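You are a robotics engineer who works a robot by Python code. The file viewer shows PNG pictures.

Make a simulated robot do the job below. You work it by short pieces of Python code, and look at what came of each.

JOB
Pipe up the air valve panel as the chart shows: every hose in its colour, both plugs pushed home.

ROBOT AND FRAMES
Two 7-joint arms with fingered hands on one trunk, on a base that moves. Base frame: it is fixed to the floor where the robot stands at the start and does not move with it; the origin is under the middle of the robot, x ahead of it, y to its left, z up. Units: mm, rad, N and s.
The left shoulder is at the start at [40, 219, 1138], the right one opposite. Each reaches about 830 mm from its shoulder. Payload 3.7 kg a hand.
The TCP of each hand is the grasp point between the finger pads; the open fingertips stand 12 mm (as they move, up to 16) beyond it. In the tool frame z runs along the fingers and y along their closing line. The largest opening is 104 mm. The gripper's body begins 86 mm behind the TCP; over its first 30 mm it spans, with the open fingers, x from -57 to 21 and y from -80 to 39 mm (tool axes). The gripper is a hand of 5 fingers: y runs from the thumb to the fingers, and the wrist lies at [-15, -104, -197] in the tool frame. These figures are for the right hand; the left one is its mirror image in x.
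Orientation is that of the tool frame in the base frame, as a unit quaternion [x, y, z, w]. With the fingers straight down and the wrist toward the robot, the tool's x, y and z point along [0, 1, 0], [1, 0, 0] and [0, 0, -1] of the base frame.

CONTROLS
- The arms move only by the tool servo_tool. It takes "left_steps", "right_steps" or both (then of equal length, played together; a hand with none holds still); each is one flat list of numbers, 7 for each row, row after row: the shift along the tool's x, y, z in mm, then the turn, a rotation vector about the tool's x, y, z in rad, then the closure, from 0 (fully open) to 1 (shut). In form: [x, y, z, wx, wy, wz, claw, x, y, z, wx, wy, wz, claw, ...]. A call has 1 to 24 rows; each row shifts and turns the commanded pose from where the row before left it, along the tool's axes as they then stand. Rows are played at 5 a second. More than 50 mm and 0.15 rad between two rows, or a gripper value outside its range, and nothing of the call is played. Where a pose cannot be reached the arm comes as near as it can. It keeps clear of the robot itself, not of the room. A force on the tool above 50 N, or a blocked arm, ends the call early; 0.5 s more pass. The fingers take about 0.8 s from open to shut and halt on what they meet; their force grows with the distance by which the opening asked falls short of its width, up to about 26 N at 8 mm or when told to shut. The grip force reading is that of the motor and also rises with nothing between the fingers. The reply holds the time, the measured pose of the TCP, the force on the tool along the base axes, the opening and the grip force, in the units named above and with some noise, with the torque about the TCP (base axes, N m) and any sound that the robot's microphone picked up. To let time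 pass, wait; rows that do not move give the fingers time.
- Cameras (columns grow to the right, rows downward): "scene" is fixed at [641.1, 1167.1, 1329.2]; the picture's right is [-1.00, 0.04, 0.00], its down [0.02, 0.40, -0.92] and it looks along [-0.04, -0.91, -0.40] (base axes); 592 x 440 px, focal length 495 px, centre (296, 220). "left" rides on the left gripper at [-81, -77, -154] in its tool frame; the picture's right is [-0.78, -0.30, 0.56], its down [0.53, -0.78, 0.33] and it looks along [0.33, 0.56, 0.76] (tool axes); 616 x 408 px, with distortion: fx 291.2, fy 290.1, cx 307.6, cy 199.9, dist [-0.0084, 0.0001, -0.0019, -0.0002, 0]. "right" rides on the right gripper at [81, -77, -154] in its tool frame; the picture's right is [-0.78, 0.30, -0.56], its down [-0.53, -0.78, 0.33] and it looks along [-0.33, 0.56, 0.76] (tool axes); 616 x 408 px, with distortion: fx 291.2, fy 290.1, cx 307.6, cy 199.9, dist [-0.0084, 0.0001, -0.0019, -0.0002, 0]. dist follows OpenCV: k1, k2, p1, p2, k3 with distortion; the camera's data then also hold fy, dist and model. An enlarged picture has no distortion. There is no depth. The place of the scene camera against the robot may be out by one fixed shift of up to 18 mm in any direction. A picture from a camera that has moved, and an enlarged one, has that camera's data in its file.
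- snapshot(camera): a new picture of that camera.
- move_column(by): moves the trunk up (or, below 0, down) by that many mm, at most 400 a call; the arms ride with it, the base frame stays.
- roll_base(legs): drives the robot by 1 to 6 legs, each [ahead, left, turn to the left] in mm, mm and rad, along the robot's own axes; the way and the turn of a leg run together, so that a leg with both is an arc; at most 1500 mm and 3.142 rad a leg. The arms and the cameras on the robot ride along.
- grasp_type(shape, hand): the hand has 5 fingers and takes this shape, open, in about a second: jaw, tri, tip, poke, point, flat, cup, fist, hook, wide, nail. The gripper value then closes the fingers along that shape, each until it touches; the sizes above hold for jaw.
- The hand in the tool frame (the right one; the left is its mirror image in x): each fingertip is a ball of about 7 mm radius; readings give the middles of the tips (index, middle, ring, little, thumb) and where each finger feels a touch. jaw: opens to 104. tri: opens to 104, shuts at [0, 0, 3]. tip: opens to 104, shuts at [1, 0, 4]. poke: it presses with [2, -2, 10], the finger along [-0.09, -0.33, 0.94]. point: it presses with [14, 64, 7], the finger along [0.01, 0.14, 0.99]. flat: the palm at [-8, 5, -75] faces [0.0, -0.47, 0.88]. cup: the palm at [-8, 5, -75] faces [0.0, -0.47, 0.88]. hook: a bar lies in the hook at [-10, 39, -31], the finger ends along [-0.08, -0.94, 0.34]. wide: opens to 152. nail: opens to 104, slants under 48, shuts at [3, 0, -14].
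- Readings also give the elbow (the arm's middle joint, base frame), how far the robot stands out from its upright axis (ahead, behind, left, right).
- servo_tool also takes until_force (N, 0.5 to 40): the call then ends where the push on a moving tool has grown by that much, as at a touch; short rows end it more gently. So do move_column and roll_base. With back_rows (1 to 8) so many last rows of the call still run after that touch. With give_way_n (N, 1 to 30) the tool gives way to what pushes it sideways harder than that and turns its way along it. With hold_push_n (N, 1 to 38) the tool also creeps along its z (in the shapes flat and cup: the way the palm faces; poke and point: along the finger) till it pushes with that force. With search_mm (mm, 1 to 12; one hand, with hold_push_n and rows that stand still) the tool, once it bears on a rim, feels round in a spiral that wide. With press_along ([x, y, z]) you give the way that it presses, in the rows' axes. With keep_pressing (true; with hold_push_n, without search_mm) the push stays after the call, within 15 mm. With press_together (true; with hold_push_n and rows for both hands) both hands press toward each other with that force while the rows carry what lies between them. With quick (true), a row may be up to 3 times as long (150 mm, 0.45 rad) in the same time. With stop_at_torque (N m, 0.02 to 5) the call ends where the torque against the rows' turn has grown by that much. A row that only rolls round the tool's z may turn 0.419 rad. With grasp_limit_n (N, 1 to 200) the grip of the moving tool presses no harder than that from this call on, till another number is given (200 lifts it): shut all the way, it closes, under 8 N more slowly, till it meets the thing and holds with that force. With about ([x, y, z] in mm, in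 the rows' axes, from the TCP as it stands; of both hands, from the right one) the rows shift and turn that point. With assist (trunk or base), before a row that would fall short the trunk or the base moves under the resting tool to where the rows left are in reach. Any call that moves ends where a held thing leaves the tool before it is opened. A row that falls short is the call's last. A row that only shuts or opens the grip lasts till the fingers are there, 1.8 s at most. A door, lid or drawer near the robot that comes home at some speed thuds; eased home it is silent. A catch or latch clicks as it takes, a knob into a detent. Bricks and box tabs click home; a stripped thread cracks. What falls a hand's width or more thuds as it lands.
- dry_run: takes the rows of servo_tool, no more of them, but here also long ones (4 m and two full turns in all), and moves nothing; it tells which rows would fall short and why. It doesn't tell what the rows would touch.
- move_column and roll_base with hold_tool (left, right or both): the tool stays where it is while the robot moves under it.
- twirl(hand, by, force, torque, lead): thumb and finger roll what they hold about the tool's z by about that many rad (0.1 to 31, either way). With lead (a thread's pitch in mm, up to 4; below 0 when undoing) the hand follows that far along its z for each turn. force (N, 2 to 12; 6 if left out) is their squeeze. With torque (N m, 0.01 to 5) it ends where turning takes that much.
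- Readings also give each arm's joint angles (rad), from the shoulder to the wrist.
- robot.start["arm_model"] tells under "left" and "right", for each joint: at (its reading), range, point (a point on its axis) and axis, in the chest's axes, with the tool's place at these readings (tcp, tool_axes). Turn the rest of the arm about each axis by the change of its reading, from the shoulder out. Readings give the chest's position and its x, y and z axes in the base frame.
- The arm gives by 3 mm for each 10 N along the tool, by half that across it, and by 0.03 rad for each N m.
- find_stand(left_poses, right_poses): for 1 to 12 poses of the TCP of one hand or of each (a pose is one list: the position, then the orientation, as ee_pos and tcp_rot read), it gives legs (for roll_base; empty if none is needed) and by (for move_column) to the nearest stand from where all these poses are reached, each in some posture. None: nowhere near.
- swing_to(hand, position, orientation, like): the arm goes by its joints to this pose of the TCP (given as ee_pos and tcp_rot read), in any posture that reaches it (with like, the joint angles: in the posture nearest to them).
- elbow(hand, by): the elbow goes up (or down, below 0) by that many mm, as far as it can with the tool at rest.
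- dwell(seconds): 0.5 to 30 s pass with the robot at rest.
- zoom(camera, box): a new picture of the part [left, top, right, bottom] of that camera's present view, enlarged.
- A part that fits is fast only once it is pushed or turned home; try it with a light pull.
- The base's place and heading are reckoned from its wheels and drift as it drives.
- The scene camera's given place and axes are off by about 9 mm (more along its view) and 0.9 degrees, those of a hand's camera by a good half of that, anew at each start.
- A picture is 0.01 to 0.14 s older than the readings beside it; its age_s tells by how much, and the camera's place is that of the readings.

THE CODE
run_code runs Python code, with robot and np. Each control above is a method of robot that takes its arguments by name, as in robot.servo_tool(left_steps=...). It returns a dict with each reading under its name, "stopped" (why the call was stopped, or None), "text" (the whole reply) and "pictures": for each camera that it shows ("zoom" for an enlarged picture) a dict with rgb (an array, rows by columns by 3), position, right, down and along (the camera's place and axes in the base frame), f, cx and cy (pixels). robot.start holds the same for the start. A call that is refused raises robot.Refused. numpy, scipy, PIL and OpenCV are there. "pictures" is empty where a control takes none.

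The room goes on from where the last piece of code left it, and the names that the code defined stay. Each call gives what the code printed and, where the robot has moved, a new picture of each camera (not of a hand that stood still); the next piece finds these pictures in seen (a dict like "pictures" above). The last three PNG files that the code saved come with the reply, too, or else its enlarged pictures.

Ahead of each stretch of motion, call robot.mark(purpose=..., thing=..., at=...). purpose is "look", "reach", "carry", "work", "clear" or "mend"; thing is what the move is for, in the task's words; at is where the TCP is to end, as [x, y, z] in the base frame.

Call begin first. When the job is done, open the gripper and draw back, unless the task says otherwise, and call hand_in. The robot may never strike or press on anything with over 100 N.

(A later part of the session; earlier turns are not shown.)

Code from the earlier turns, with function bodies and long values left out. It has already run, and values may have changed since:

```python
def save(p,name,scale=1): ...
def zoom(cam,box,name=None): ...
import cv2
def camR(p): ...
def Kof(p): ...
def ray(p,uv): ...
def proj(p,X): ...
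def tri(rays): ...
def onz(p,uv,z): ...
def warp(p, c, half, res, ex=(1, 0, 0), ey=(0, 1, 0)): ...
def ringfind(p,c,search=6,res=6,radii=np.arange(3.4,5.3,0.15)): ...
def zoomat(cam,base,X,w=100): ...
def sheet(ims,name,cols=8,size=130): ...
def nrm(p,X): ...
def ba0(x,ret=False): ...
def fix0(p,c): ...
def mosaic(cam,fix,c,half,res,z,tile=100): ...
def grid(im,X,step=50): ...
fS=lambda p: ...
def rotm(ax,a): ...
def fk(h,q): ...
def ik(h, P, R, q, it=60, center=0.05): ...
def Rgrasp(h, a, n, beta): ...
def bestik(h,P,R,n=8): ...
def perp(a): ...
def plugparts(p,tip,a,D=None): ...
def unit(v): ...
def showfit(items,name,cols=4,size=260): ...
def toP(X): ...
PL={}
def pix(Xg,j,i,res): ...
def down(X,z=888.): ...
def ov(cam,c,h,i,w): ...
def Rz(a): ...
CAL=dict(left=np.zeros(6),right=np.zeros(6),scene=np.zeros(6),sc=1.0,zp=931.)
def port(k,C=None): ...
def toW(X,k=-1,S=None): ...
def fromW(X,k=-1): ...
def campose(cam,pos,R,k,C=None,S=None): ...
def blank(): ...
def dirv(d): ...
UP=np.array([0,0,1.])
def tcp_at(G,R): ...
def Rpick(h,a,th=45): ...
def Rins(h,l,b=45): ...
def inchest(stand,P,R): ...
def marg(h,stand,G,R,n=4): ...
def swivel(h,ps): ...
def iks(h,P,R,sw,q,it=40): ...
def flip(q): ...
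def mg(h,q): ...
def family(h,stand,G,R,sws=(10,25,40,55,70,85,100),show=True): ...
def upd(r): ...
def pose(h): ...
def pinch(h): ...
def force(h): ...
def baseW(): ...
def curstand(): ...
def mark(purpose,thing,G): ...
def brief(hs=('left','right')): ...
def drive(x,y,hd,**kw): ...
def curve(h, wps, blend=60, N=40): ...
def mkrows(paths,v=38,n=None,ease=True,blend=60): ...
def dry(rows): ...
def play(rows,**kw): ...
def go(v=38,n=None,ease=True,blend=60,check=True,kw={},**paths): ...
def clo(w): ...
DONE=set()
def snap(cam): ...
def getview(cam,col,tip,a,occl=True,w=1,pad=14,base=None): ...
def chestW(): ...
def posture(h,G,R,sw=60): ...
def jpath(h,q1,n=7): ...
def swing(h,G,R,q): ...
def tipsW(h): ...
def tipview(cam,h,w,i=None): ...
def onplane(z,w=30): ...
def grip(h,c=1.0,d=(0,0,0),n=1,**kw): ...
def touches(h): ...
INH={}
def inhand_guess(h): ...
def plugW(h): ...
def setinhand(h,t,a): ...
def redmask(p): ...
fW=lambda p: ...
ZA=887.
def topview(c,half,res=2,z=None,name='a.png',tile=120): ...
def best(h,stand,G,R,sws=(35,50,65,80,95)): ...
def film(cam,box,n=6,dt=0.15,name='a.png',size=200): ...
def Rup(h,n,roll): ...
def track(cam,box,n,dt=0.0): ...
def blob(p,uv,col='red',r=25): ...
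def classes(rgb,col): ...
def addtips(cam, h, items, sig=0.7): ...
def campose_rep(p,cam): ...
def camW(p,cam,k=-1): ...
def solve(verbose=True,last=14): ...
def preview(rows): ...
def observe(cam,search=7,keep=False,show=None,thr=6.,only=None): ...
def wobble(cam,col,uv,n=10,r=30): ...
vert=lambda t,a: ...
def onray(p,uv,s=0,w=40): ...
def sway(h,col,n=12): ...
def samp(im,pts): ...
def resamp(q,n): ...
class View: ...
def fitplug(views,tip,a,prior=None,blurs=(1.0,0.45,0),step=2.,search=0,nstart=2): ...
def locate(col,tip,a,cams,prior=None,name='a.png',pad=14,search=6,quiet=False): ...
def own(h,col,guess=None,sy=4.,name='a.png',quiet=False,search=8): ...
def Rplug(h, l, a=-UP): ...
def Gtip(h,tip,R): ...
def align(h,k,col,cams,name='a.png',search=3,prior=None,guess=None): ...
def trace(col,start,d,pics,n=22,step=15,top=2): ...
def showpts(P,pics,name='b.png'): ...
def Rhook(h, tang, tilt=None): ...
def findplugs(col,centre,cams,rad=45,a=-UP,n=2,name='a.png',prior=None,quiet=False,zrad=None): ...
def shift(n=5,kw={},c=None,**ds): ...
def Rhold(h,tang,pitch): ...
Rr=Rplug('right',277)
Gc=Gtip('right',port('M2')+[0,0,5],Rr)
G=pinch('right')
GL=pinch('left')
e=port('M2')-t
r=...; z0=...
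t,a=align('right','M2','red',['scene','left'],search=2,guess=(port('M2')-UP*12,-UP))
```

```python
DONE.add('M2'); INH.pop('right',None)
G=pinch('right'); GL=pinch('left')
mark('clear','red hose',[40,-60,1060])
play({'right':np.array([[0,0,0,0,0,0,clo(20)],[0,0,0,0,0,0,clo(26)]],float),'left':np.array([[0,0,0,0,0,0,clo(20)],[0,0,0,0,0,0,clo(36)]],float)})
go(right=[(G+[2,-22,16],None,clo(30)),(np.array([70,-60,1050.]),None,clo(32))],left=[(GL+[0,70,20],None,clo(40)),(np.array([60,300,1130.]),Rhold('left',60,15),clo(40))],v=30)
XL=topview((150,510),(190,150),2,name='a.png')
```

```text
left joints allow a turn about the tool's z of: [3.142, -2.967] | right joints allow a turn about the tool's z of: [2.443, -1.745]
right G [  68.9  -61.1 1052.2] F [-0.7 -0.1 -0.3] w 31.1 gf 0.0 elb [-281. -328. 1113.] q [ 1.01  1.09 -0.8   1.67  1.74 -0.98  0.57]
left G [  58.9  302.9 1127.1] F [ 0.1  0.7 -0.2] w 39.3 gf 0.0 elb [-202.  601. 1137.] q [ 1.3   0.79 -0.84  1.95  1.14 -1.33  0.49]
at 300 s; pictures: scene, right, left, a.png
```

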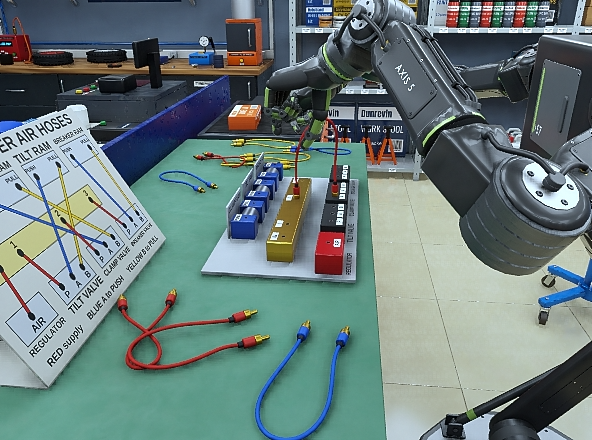

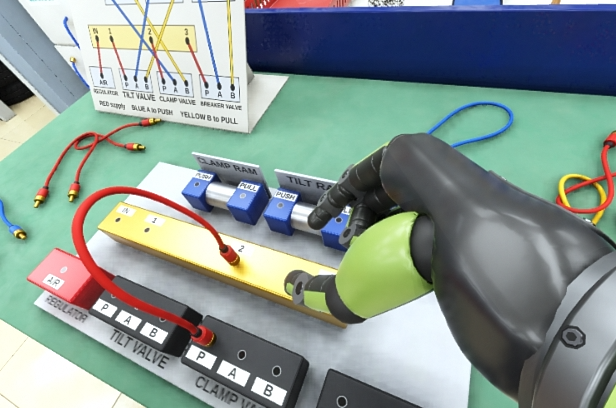

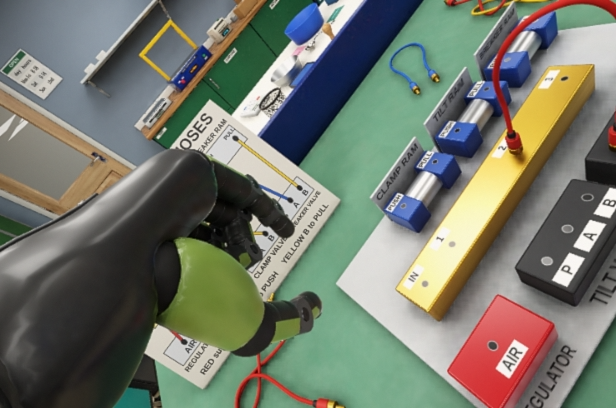

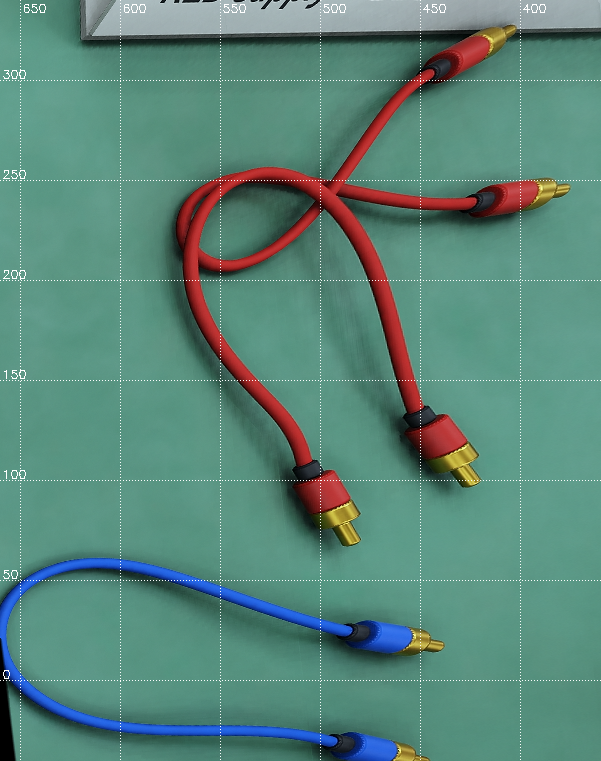

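```python
observe('right',5,True); observe('left',5,True); solve()
def zpics(cams,centre,size):
    out=[]
    for cam in cams:
        bw=camW(snap(cam),cam); d=(np.array(centre)-bw['position'])@bw['along']
        out.append(camW(zoomat(cam,bw,np.array(centre,float),float(np.clip(bw['f']/d*size*1.45,98,560))),cam))
    return out
t,a=locate('red',[100,424,ZA],dirv(212),['scene','right'],search=6); PL['red3a'].update(tW=t,aW=a)
pics=zpics(['scene','right'],[180,500,890],230)
HZ=trace('red',t-a*46,-a,pics,n=21); print(np.c_[np.arange(len(HZ))*15,HZ.round()]); showpts(HZ,pics)
```

```text
right ports 9 offset [-1.15 -2.47] spread [0.51 0.37]
left ports 10 offset [-0.39  0.08] spread [0.23 0.13]
left [ 6.83 -3.46  3.28 -0.42 -0.75 -0.17] +- [0.56 0.48 0.57]
right [-3.52  3.81 -1.06 -0.26 -0.52 -0.16] +- [0.35 0.35 0.51]
scene [10.56  4.56  9.34  0.07  1.01  0.1 ] +- [1.7  0.63 1.55]
scale 0.9892 zp 930.9 +- 0.4 stand [-493.32 -186.07    8.88] cost 47.6
(21, 'left', 3, 0.2, array([ 0.05, -0.07, -0.09, -0.07, -0.22, -0.18]))
(22, 'right', 9, 0.7, array([ 0.27,  0.33, -0.37, -0.52,  0.34,  1.51]))
(23, 'left', 10, 0.7, array([ 0.63, -0.49, -0.13,  0.58,  0.31,  1.14]))
tip [ 96.2 426.2 887.6] a [-0.79 -0.61 -0.01] G [120.8 445.1 887.8] az 218 scores [232, 476]
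[[  0. 133. 454. 888.]
 [ 15. 145. 463. 889.]
 [ 30. 157. 470. 892.]
 [ 45. 171. 477. 895.]
 [ 60. 185. 482. 895.]
 [ 75. 199. 487. 896.]
 [ 90. 213. 493. 895.]
 [105. 226. 500. 895.]
 [120. 238. 509. 894.]
 [135. 248. 520. 893.]
 [150. 252. 535. 890.]
 [165. 251. 550. 888.]
 [180. 244. 563. 886.]
 [195. 231. 570. 886.]
 [210. 216. 571. 888.]
 [225. 202. 569. 887.]
 [240. 187. 564. 887.]
 [255. 174. 557. 888.]
 [270. 161. 549. 888.]
 [285. 149. 541. 889.]
 [300. 137. 531. 889.]
 [315. 125. 522. 890.]]
at 300 s; pictures: z.png, a.png, b.png
```

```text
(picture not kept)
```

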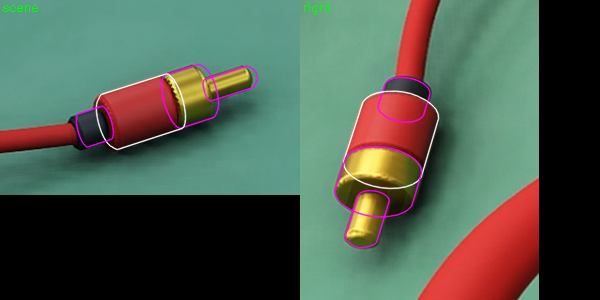

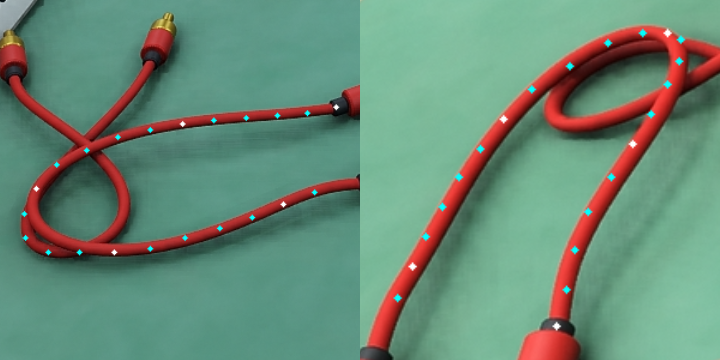

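```python
X0=HZ[6]+unit(HZ[7]-HZ[6])*2; tg=unit((HZ[7]-HZ[5])*[1,1,0]); Rh=Rpick('left',tg,25); Gh=np.array([X0[0],X0[1],890.5]); print(Gh,np.degrees(np.arctan2(tg[1],tg[0])),best('left',curstand(),Gh,Rh))
mark('reach','red hose',Gh)
go(left=[(Gh+[-20,-20,110],Rh,clo(30)),(Gh+[0,0,35],Rh,clo(24))],v=34)
pics=zpics(['scene','left'],X0,120); H2=trace('red',HZ[2],HZ[3]-HZ[2],pics,n=7); print(H2.round(1)); showpts(H2,pics)
```

```text
[214.34 494.24 890.5 ] 26.545644016665513 (0.84, 80)
left joints allow a turn about the tool's z of: [0.524, -3.142]
left G [216.9 492.5 926.4] F [-0.3  0.4 -0.5] w 23.0 gf 0.1 elb [-187.  574. 1090.] q [ 1.14  0.67 -0.87  0.94  1.44 -1.02 -1.23]
[[157.5 470.4 892.3]
 [171.4 475.  895.4]
 [185.4 480.1 896.9]
 [199.4 485.7 897. ]
 [213.4 490.8 896. ]
 [226.6 496.9 892.2]
 [239.8 502.9 888.4]
 [253.  508.9 884.6]]
at 303 s; pictures: scene, left, b.png
```

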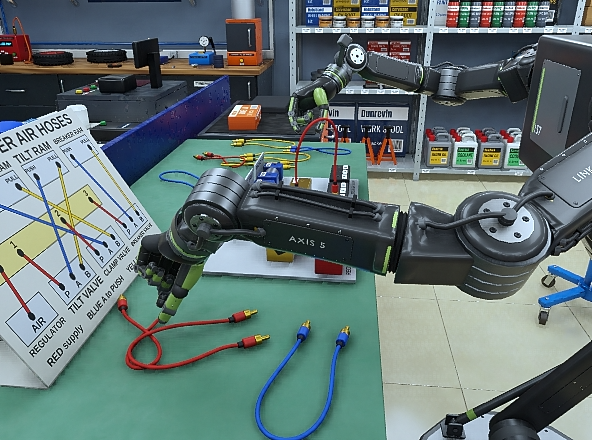

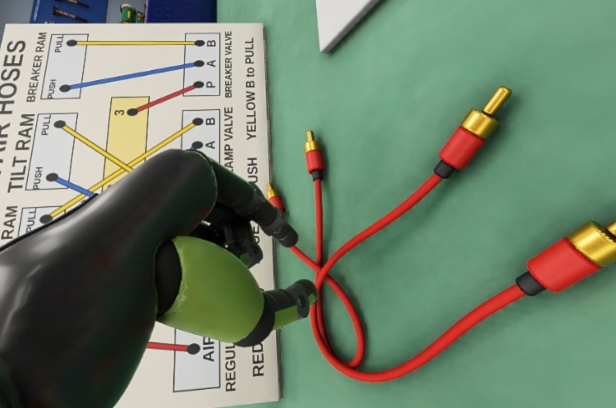

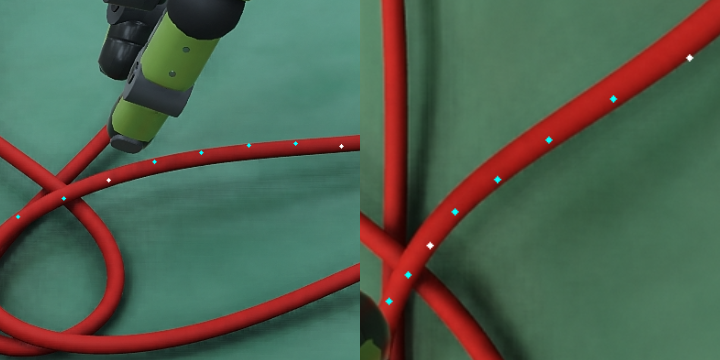

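```python
Gh=np.array([213.5,492,889.5])
go(left=[(Gh+[0,0,9],Rh,clo(22))],n=4); go(left=[(Gh,Rh,clo(22))],n=3,ease=False,kw=dict(until_force=3),check=False)
play({'left':np.array([[0,0,0,0,0,0,c_] for c_ in (clo(12),1,1)],float)},grasp_limit_n=6); brief(['left']); print(touches('left'))
mark('carry','red hose',Gh+[-10,-5,50])
go(left=[(Gh+[-8,-4,50],None,None)],n=6)
sheet([('L',tipview('left','left',200)),('S',tipview('scene','left',140))],'a.png',2,400)
```

```text
left joints allow a turn about the tool's z of: [0.524, -3.142]
left G [212.6 491.1 899.3] F [0.3 0.2 0.5] w 23.8 gf 0.0 elb [-190.  572. 1081.] q [ 1.1   0.67 -0.9   0.95  1.46 -0.96 -1.24]
left joints allow a turn about the tool's z of: [0.524, -3.142]
left G [214.3 492.  888.8] F [ 0.8 -0.6  1.8] w 23.7 gf 0.1 elb [-191.  570. 1078.] q [ 1.09  0.66 -0.9   0.92  1.46 -0.94 -1.26]
left joints allow a turn about the tool's z of: [0.524, -3.142]
left G [213.8 490.8 888.9] F [ 0.1 -1.3  2.9] w 10.1 gf 5.8 elb [-191.  568. 1076.] q [ 1.09  0.66 -0.9   0.92  1.46 -0.94 -1.27]
['left_fingertips: [[-2.1, 5.3, 2.1], [8.1, -3.0, -56.3], [25.0, -6.1, -62.9], [35.2, -6.9, -68.6], [-0.3, -10.4, 0.8]]', 'left_touch: [[-3.9, 7.4, 11.4], -, -, -, -]']
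left joints allow a turn about the tool's z of: [0.698, -3.316]
left G [203.8 490.  938.9] F [-0.9 -0.5 -1.3] w 4.2 gf 3.2 elb [-197.  587. 1092.] q [ 1.14  0.72 -0.89  1.05  1.43 -1.02 -1.15]
at 309 s; pictures: scene, left, a.png
```

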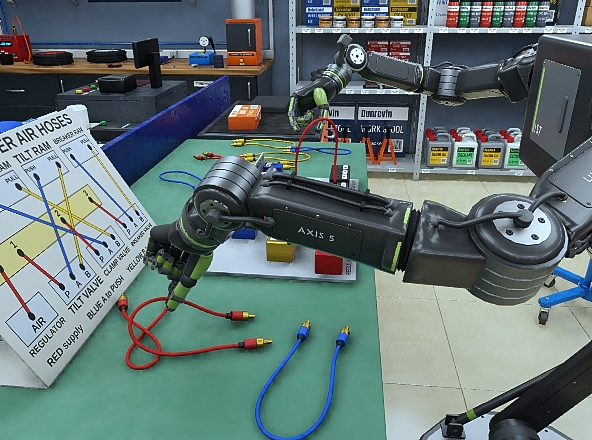

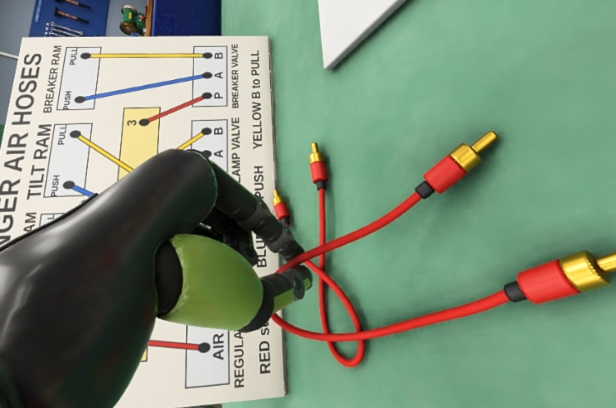

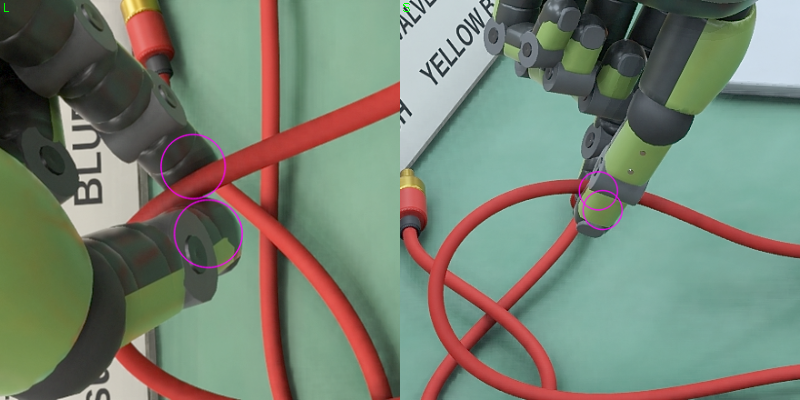

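```python
mark('carry','red hose',[45,310,1215])
Rr=Rins('right',262,45)
go(left=[(np.array([170,480,1040.]),Rhold('left',22,10),None),(np.array([130,440,1190.]),Rhold('left',10,25),None),(np.array([45,320,1222.]),Rhold('left',-3,30),None)],
   right=[(np.array([50,-50,1160.]),None,None),(np.array([40,130,1165.]),Rr,None),(np.array([55,215,1060.]),Rr,clo(34))],v=24,blend=80)
upd(robot.dwell(seconds=1)); zoom('scene',[220,30,420,290],'a.png')
```

```text
left joints allow a turn about the tool's z of: [0.524, -3.665] | right joints allow a turn about the tool's z of: [1.92, -0.873]
left G [  46.1  319.3 1221.4] F [ 0.1 -0.6  0.3] w 3.1 gf 3.2 elb [-158.  551. 1161.] q [ 1.42  0.57 -0.59  1.14  2.09 -1.68 -0.84]
right G [  56.6  214.6 1060.9] F [-0.1 -0.5 -0.2] w 32.6 gf 0.1 elb [-153. -189. 1099.] q [ 1.24  0.51 -1.15  1.94  0.74 -1.16  1.77]
at 316 s; pictures: scene, right, left, a.png
```

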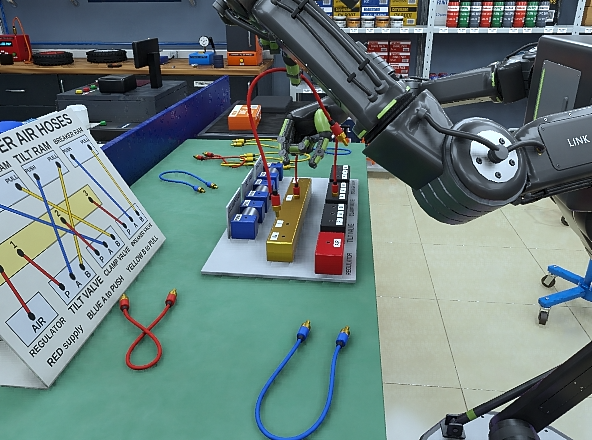

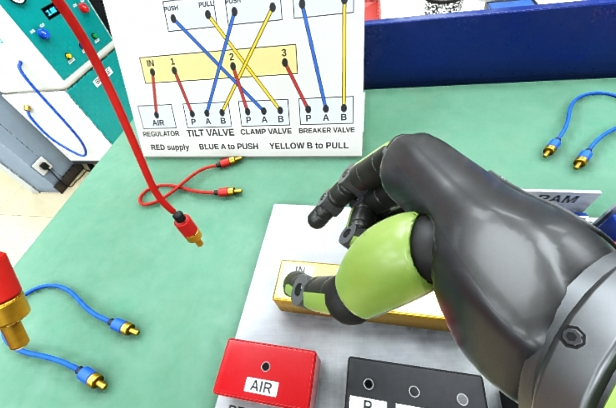

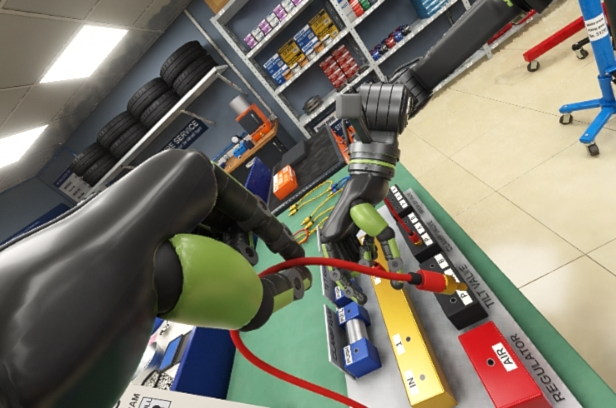

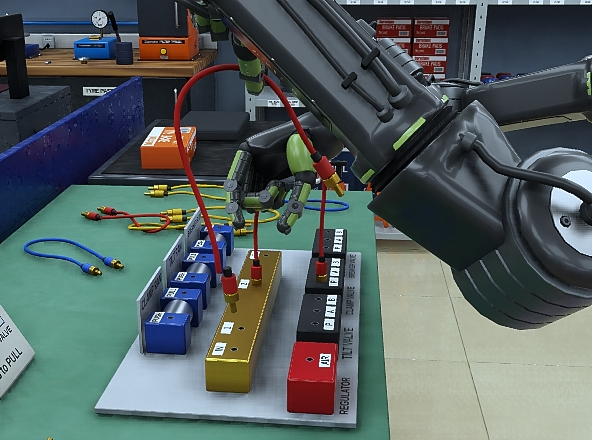

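```python
def guess2(uvs):
    X,e=tri([ray(camW(snap(c),c),uv) for c,uv in uvs.items()]); print(X,e); return X
X1=guess2({'scene':(276,199),'right':(186,226)}); X2=guess2({'scene':(337,130),'left':(428,282)})
o1=findplugs('red',X1,['right','scene'],rad=12,n=1,a=[-0.2,0,-1]); o2=findplugs('red',X2,['left','scene'],rad=12,n=1,a=[-0.5,0,-1],name='b.png')
upd(robot.dwell(seconds=0.7)); o1=findplugs('red',X1,['right','scene'],rad=12,n=1,a=[-0.2,0,-1])
```

```text
[  81.76  330.04 1035.45] [1.458852191622551, 1.4588521916226844]
[ -11.29  313.01 1143.56] [0.7692653757843212, 0.7692653757843133]
G [  79.6  315.8 1044.2] tip [  78.5  314.6 1013.2] a [-0.04 -0.04 -1.  ] scores [402, 45] coarse 2.36
G [ -10.6  312.6 1144.9] tip [ -28.2  310.8 1119.4] a [-0.57 -0.06 -0.82] scores [429, 449] coarse 4.47
G [  75.6  331.4 1035. ] tip [  72.   330.6 1004.2] a [-0.12 -0.03 -0.99] scores [148, 414] coarse 4.45
at 323 s; pictures: scene, b.png, a.png
```

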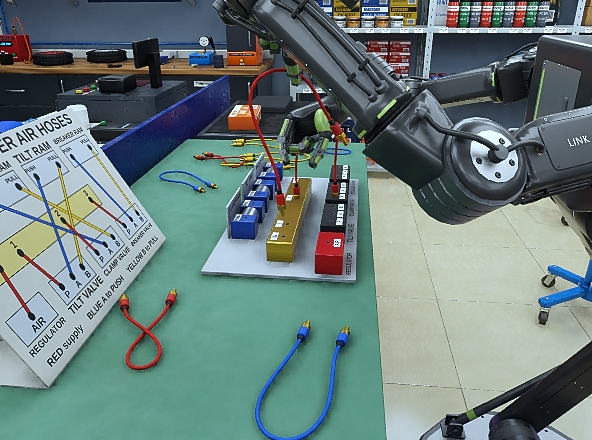

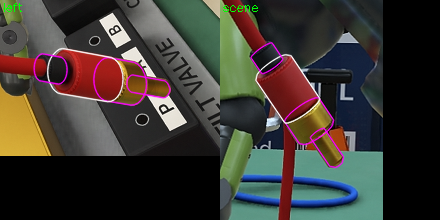

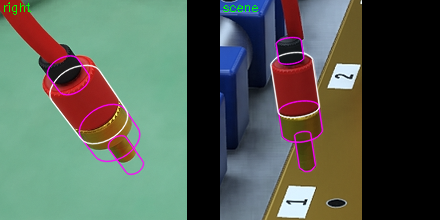

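```python
def settle(cam,col,X,tol=0.7,maxn=24):
    bw=camW(snap(cam),cam); d=(X-bw['position'])@bw['along']; w=float(np.clip(bw['f']/d*110,98,300)); prev=None; hist=[]
    for i in range(maxn):
        p=camW(zoomat(cam,bw,X,w),cam); sc=p['f']/d; g,c,dk,li=classes(p['rgb'],col); u0=proj(p,X); yy,xx=np.mgrid[:c.shape[0],:c.shape[1]]
        if col=='yellow': c=dk
        m=cv2.GaussianBlur(c.astype(np.float32),(0,0),0.25*sc)*np.exp(-(((xx-u0[0])**2+(yy-u0[1])**2)/(24*sc)**2)**3)
        if prev is not None:
            gy,gx=np.gradient((m+prev)/2); hist.append(float(np.abs(m-prev)[np.abs(m-prev)>0.15].sum()/(np.hypot(gx,gy).sum()*0.64+1)/sc))
            if len(hist)>=2 and max(hist[-2:])<tol: break
        prev=m; upd(robot.dwell(seconds=0.5))
    print('settle',np.round(hist,1))
def pregrab(h,t,a,l,beta=45,back=32,via=[],other={},w=30,**kw):
    R=Rgrasp(h,a,dirv(l),np.radians(beta)); G=t-a*31
    return go(**{h:via+[(G+dirv(l)*back+UP*4,R,clo(w))]},**other,**kw)
def reachin(h,col,t,a,l,cams,beta=45,w=25):
    R=Rgrasp(h,a,dirv(l),np.radians(beta)); go(**{h:[(t-a*31,R,clo(w))]},n=5,check=False)
    t,a=locate(col,t,a,cams,search=3,name='b.png'); P,R=pose(h); c=t-a*31-pinch(h); e=unit(np.cross(R[:,1],a)); print('stereo offsets lateral %.1f y %.1f along %.1f'%(c@e,c@R[:,1],c@a))
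    t2,a2,de,c2=own(h,col,(t,a),search=0); print(touches(h))
    return t,a,(e*(c@e)+de)/2+a*(c@a)+R[:,1]*(c@R[:,1]+0.5)*0.7
def closeon(h,d,f=10):
    R=pose(h)[1]; rows=np.array([[0,0,0,0,0,0,c_] for c_ in (clo(21),clo(15),clo(10),1,1)],float); rows[0,:3]=R.T@d
    if np.linalg.norm(d)>1.5: rows=np.r_[[[*(R.T@d),0,0,0,clo(23)]],rows]; rows[1,:3]=0
    play({h:rows},grasp_limit_n=f); brief([h]); print(touches(h))
t,a,_=o1[0]; t=t+[2,-2,0]
mark('reach','red plug for manifold IN',t-a*31)
pregrab('right',t,a,280,v=26)
settle('right','red',t-a*31)
t,a=locate('red',t,a,['right','scene'],search=8)
```

```text
right joints allow a turn about the tool's z of: [1.571, -1.745]
right G [  81.7  299.4 1036.6] F [-0.1  0.5 -0.1] w 31.8 gf 0.0 elb [-126. -111. 1109.] q [ 1.29  0.26 -1.18  1.46  1.15 -0.96  1.27]
settle [1.3 4.3 1.8 5.3 0.9 2.9 0.4 1.5 0.8 0.3 0.1]
tip [  71.3  329.  1001.8] a [-0.12 -0.04 -0.99] G [  74.9  330.4 1032.5] az 200 scores [426, 246]
at 332 s; pictures: scene, right, a.png
```

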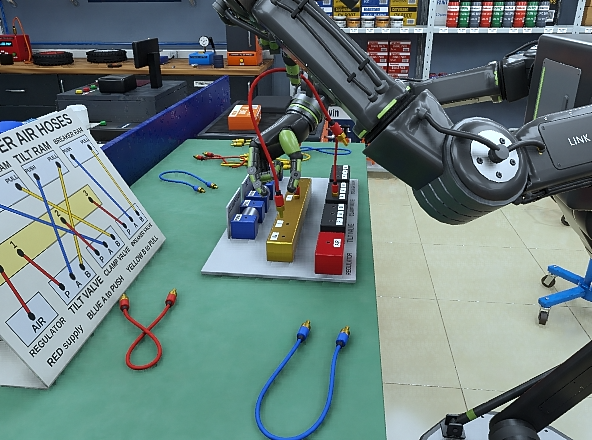

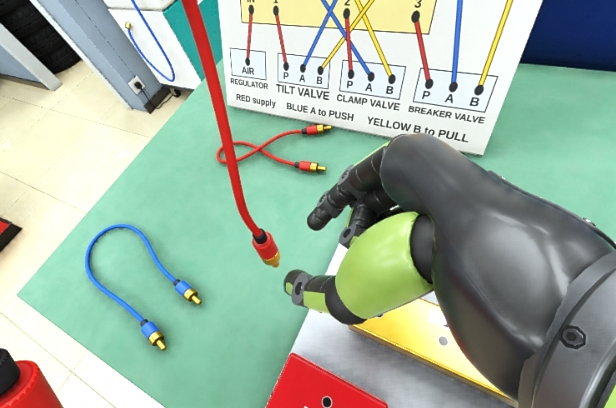

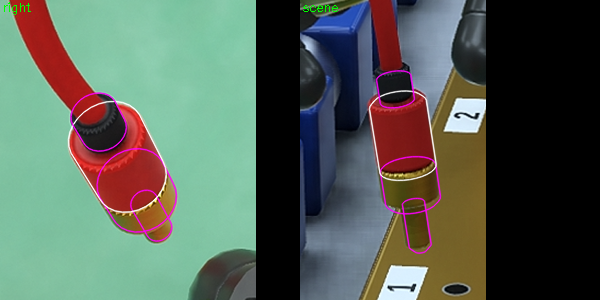

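```python
t,a,d=reachin('right','red',t,a,280,['right','scene']); print(d)
if np.linalg.norm(d)<5:
    closeon('right',d); t,a=locate('red',t,a,['scene','right'],search=2,name='b.png'); setinhand('right',t,a)
```

```text
right joints allow a turn about the tool's z of: [1.396, -1.745]
right G [  74.5  332.2 1030.1] F [-0.4  0.2  0. ] w 24.7 gf 0.0 elb [-120.  -87. 1114.] q [ 1.33  0.17 -1.23  1.41  1.11 -0.98  1.33]
tip [  69.8  328.6 1004. ] a [-0.12 -0.04 -0.99] G [  73.6  329.8 1034.7] az 197 scores [261, 349]
stereo offsets lateral -2.2 y -1.9 along -4.4
right offset lateral 1.0 y 1.7 along -2.3 a [-0.12 -0.03 -0.99] score 370
['right_fingertips: [[-0.1, 19.2, 3.8], [-9.3, -4.8, -47.3], [-25.8, -6.9, -54.7], [-36.5, -7.5, -61.6], [0.9, -19.1, 3.3]]']
[-0.31 -0.59  4.48]
right joints allow a turn about the tool's z of: [1.396, -1.745]
right G [  74.2  329.7 1036.9] F [-0.5 -0.7  1.3] w 14.5 gf 9.5 elb [-117.  -87. 1118.] q [ 1.34  0.18 -1.22  1.42  1.12 -0.99  1.33]
['right_fingertips: [[0.3, 10.9, 2.3], [-8.8, -2.9, -55.9], [-23.3, -7.0, -62.7], [-36.3, -6.7, -68.8], [-0.3, -12.4, 1.8]]', 'right_touch: [[2.3, 7.5, 3.1], -, -, -, [2.5, -7.0, 3.4]]']
tip [  70.1  330.8 1003.9] a [-0.13 -0.02 -0.99] G [  74.1  331.3 1034.7] az 187 scores [350, 193]
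right in hand: tip [-21.5   0.5  28.8] a [-0.68  0.    0.73] beta 43.0 s 33.2 axis off [1.2 0.4 1.1]
at 338 s; pictures: scene, right, a.png, b.png
```

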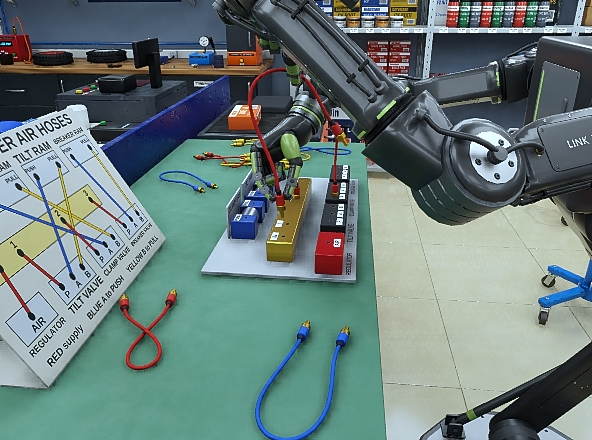

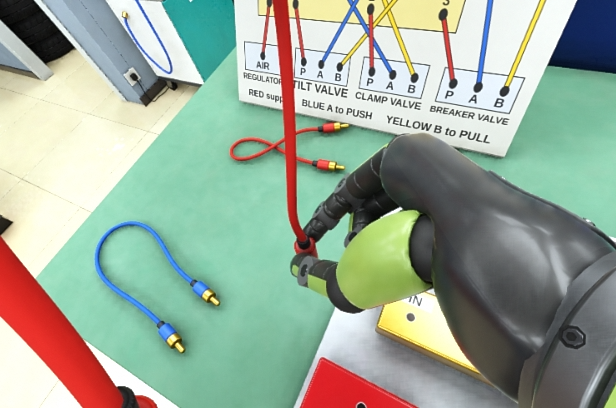

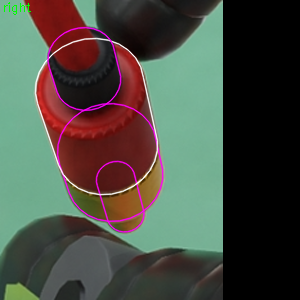

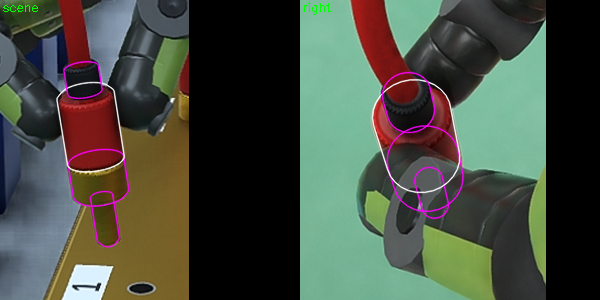

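```python
import time, inspect
brief()
print(touches('right'))
print(INH, DONE, baseW())
for c in ['scene','left','right']: snap(c)
```

```text
right joints allow a turn about the tool's z of: [1.396, -1.745]
left G [  45.8  320.1 1223.6] F [ 0.  -0.7 -0.2] w 3.1 gf 3.3 elb [-158.  555. 1162.] q [ 1.43  0.57 -0.59  1.14  2.09 -1.68 -0.83]
right G [  74.2  329.7 1036.9] F [-0.5 -0.7  1.3] w 14.5 gf 9.5 elb [-117.  -87. 1118.] q [ 1.34  0.18 -1.22  1.42  1.12 -0.99  1.33]
['right_fingertips: [[0.3, 10.9, 2.3], [-8.8, -2.9, -55.9], [-23.3, -7.0, -62.7], [-36.3, -6.7, -68.8], [-0.3, -12.4, 1.8]]', 'right_touch: [[2.3, 7.5, 3.1], -, -, -, [2.5, -7.0, 3.4]]']
{'right': (array([-21.45,   0.47,  28.84]), array([-0.68,  0.  ,  0.73]))} {'CP', 'M2'} [-468.71  166.95    0.23]
at 338 s; pictures: none, as the robot has not moved
```

```python
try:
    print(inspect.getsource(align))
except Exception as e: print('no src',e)
import dis
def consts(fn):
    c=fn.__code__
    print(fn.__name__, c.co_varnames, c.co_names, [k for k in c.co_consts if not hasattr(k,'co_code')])
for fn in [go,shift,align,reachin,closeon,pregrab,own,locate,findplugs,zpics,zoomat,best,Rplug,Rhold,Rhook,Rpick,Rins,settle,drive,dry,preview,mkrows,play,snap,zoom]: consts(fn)
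from PIL import Image
ims=[snap(c) for c in ['scene','left','right']]
print(type(ims[0]), ims[0].keys() if isinstance(ims[0],dict) else None)
```

```text
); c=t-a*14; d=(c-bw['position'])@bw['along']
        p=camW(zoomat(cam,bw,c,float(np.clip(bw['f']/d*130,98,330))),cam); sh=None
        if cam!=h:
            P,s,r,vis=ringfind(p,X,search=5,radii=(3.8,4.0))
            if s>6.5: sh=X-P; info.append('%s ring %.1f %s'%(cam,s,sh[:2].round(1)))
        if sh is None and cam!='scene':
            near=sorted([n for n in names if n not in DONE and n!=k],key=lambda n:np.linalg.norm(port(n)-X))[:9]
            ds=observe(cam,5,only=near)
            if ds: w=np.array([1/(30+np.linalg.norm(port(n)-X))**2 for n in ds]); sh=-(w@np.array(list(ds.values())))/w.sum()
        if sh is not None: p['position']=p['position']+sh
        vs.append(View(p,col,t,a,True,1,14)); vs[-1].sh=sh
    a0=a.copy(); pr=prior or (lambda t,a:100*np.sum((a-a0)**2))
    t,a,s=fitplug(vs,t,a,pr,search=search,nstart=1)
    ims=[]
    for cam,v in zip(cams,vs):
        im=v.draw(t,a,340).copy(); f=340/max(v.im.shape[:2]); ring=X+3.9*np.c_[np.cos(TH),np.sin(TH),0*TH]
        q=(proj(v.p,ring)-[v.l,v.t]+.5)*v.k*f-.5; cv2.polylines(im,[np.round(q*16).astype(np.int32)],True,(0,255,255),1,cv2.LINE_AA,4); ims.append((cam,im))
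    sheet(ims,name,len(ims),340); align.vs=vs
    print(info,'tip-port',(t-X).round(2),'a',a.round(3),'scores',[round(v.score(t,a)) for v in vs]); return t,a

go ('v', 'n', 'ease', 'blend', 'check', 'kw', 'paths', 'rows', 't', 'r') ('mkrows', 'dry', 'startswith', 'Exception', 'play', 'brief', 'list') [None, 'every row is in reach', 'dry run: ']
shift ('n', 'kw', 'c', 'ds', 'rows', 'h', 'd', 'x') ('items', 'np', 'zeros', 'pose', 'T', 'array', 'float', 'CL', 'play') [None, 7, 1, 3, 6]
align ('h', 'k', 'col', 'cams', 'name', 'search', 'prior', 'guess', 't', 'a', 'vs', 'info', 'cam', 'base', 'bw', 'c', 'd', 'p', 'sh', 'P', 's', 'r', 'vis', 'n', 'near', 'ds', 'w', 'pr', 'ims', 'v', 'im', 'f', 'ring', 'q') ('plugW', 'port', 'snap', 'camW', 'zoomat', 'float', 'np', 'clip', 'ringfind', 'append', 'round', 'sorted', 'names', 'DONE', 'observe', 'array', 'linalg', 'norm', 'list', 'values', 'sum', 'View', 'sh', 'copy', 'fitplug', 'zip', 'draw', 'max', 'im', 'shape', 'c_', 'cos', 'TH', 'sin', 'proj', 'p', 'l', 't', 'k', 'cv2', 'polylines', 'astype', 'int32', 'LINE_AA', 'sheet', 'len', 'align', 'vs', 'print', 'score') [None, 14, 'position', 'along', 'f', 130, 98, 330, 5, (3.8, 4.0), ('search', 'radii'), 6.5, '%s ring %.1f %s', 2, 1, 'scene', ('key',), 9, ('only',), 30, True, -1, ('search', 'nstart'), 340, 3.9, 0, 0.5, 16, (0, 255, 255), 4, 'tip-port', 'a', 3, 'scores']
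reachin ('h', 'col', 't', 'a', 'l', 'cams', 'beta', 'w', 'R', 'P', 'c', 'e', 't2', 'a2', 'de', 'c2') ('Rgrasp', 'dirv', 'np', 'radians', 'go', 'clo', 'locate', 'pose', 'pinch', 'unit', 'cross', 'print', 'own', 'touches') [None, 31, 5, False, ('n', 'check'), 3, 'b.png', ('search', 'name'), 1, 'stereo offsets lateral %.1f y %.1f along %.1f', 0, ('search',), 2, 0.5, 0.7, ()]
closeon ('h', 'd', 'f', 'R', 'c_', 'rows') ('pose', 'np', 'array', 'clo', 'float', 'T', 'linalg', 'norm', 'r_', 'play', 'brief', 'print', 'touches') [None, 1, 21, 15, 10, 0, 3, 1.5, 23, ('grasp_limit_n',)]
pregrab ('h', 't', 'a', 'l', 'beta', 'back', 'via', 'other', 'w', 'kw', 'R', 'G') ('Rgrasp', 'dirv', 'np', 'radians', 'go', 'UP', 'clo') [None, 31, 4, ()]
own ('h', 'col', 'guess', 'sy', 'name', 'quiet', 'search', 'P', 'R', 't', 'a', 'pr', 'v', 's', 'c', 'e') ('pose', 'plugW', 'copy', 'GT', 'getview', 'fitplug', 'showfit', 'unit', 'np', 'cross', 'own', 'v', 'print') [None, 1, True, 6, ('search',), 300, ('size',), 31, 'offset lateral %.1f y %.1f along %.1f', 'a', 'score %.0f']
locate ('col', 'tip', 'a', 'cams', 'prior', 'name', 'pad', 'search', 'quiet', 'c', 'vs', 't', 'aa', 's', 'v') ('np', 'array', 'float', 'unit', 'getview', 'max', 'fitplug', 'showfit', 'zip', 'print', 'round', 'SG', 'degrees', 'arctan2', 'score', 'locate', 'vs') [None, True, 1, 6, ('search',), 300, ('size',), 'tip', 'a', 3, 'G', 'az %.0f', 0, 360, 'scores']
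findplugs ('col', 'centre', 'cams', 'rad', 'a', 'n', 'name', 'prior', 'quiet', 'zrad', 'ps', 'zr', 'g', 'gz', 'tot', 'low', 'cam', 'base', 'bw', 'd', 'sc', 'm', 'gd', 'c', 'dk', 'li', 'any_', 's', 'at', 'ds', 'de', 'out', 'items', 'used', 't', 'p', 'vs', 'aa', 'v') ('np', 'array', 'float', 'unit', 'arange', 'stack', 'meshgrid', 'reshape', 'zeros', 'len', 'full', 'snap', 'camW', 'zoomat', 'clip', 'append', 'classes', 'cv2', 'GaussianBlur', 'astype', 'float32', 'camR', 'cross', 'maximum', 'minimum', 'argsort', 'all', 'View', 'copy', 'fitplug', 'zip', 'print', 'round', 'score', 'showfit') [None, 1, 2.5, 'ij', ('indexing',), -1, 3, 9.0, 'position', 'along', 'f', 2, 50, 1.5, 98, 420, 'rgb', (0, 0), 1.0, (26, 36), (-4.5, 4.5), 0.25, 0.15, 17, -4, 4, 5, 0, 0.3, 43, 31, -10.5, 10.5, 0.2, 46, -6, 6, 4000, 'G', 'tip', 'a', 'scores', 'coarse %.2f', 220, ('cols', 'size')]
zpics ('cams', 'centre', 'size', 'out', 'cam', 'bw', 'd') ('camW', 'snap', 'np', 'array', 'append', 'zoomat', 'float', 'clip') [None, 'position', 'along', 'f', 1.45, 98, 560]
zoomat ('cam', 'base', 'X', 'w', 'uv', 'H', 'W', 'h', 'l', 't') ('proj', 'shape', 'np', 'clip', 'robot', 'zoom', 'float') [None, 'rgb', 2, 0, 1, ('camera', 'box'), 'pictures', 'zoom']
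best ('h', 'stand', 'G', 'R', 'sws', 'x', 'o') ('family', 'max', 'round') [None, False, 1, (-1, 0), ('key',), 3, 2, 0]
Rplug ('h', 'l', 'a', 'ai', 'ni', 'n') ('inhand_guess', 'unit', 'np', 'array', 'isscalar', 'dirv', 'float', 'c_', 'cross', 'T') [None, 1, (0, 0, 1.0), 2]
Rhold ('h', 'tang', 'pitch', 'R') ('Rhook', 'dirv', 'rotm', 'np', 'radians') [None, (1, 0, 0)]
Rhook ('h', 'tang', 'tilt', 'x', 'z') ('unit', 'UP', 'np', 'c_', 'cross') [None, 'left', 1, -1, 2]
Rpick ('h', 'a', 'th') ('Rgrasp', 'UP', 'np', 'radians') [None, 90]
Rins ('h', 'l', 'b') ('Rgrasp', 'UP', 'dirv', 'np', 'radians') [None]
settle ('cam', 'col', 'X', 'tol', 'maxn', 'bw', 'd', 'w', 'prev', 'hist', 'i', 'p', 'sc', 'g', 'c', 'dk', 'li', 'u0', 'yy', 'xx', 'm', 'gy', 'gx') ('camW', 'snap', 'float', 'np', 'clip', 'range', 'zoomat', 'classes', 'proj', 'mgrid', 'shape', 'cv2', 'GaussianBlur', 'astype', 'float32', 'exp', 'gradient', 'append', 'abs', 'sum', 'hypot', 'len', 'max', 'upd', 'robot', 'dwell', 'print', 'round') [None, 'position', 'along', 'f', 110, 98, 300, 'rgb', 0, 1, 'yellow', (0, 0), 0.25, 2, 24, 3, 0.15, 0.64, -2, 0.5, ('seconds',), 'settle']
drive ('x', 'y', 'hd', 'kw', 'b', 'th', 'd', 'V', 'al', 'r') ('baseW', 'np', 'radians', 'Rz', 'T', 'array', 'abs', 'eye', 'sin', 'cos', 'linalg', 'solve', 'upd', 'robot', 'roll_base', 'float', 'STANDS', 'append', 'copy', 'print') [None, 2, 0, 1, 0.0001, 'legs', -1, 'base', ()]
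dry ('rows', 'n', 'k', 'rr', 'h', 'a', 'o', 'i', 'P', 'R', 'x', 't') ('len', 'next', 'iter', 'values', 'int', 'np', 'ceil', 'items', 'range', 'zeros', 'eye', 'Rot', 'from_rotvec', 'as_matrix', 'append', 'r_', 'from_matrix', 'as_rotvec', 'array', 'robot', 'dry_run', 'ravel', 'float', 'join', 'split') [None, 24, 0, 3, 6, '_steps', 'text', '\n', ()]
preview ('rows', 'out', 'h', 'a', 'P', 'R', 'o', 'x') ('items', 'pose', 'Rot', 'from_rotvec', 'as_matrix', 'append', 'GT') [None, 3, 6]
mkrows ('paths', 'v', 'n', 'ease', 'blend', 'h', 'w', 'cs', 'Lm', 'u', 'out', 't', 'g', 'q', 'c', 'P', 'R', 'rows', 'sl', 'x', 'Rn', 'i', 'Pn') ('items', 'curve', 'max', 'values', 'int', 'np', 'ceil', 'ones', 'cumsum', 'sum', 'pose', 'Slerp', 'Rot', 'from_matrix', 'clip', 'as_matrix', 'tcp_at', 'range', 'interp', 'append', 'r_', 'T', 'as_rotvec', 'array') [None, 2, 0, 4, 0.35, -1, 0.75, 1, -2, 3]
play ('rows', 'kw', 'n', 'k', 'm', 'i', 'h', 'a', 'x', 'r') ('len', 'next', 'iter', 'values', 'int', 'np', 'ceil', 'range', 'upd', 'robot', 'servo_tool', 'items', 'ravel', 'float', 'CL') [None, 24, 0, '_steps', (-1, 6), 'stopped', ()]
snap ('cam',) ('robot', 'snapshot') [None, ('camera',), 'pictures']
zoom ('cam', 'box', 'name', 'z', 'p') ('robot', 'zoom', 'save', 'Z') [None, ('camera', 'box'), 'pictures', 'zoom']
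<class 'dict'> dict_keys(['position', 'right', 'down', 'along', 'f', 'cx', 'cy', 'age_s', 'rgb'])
at 338 s; pictures: none, as the robot has not moved
```

```python
for c,p in zip(['scene','left','right'],ims):
    Image.fromarray(p['rgb']).resize((p['rgb'].shape[1]*2,p['rgb'].shape[0]*2),Image.LANCZOS).save(c+'_v.png')
print(CAL)
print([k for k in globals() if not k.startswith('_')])
```

```text
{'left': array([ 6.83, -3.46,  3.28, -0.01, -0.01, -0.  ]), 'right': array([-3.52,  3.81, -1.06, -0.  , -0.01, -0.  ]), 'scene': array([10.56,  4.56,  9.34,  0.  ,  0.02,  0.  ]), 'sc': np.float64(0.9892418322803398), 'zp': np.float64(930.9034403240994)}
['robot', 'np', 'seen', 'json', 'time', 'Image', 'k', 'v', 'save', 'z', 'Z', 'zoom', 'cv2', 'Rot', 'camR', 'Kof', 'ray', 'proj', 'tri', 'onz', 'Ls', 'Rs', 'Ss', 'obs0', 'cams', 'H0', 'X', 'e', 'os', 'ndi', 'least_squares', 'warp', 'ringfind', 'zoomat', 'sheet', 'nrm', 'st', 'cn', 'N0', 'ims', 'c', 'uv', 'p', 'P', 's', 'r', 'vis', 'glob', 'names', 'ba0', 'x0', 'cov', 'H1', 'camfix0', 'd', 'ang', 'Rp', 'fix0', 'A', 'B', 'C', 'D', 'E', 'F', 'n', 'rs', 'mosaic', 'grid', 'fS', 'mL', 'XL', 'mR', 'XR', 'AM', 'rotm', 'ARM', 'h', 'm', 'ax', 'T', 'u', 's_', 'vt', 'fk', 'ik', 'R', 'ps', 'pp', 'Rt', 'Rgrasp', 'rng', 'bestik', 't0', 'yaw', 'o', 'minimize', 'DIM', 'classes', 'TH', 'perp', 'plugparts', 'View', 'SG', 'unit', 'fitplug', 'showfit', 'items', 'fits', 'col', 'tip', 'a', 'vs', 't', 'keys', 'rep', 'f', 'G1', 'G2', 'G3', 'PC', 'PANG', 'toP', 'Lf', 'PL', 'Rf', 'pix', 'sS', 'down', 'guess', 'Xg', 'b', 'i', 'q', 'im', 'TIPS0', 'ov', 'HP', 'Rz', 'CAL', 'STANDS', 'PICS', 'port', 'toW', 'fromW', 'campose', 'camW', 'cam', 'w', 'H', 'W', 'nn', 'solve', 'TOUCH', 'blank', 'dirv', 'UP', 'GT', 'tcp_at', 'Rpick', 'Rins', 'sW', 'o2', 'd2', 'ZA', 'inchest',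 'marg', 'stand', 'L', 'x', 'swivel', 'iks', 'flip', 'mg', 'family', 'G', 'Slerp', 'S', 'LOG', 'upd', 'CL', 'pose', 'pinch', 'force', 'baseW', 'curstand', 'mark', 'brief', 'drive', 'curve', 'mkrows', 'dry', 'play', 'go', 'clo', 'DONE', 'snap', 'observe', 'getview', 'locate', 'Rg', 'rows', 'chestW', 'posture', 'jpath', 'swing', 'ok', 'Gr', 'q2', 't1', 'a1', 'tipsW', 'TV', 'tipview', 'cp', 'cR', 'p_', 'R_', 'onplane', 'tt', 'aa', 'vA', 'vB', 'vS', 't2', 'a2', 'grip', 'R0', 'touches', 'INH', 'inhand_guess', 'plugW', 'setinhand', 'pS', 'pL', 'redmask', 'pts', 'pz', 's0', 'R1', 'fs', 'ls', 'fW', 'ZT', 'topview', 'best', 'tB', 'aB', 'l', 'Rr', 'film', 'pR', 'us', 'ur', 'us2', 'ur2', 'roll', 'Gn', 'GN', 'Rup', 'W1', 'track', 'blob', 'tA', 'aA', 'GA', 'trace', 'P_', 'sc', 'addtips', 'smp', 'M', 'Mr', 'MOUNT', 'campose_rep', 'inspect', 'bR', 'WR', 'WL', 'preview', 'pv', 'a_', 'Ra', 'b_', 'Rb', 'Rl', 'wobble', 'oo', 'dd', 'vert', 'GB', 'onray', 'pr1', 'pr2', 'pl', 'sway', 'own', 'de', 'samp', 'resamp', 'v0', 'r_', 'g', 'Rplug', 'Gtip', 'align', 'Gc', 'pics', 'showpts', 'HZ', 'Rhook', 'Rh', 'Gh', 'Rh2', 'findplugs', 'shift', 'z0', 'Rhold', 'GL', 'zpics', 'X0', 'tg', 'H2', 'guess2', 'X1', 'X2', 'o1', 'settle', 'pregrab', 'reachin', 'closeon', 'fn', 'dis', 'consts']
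at 338 s; pictures: scene_v.png, left_v.png, right_v.png
```

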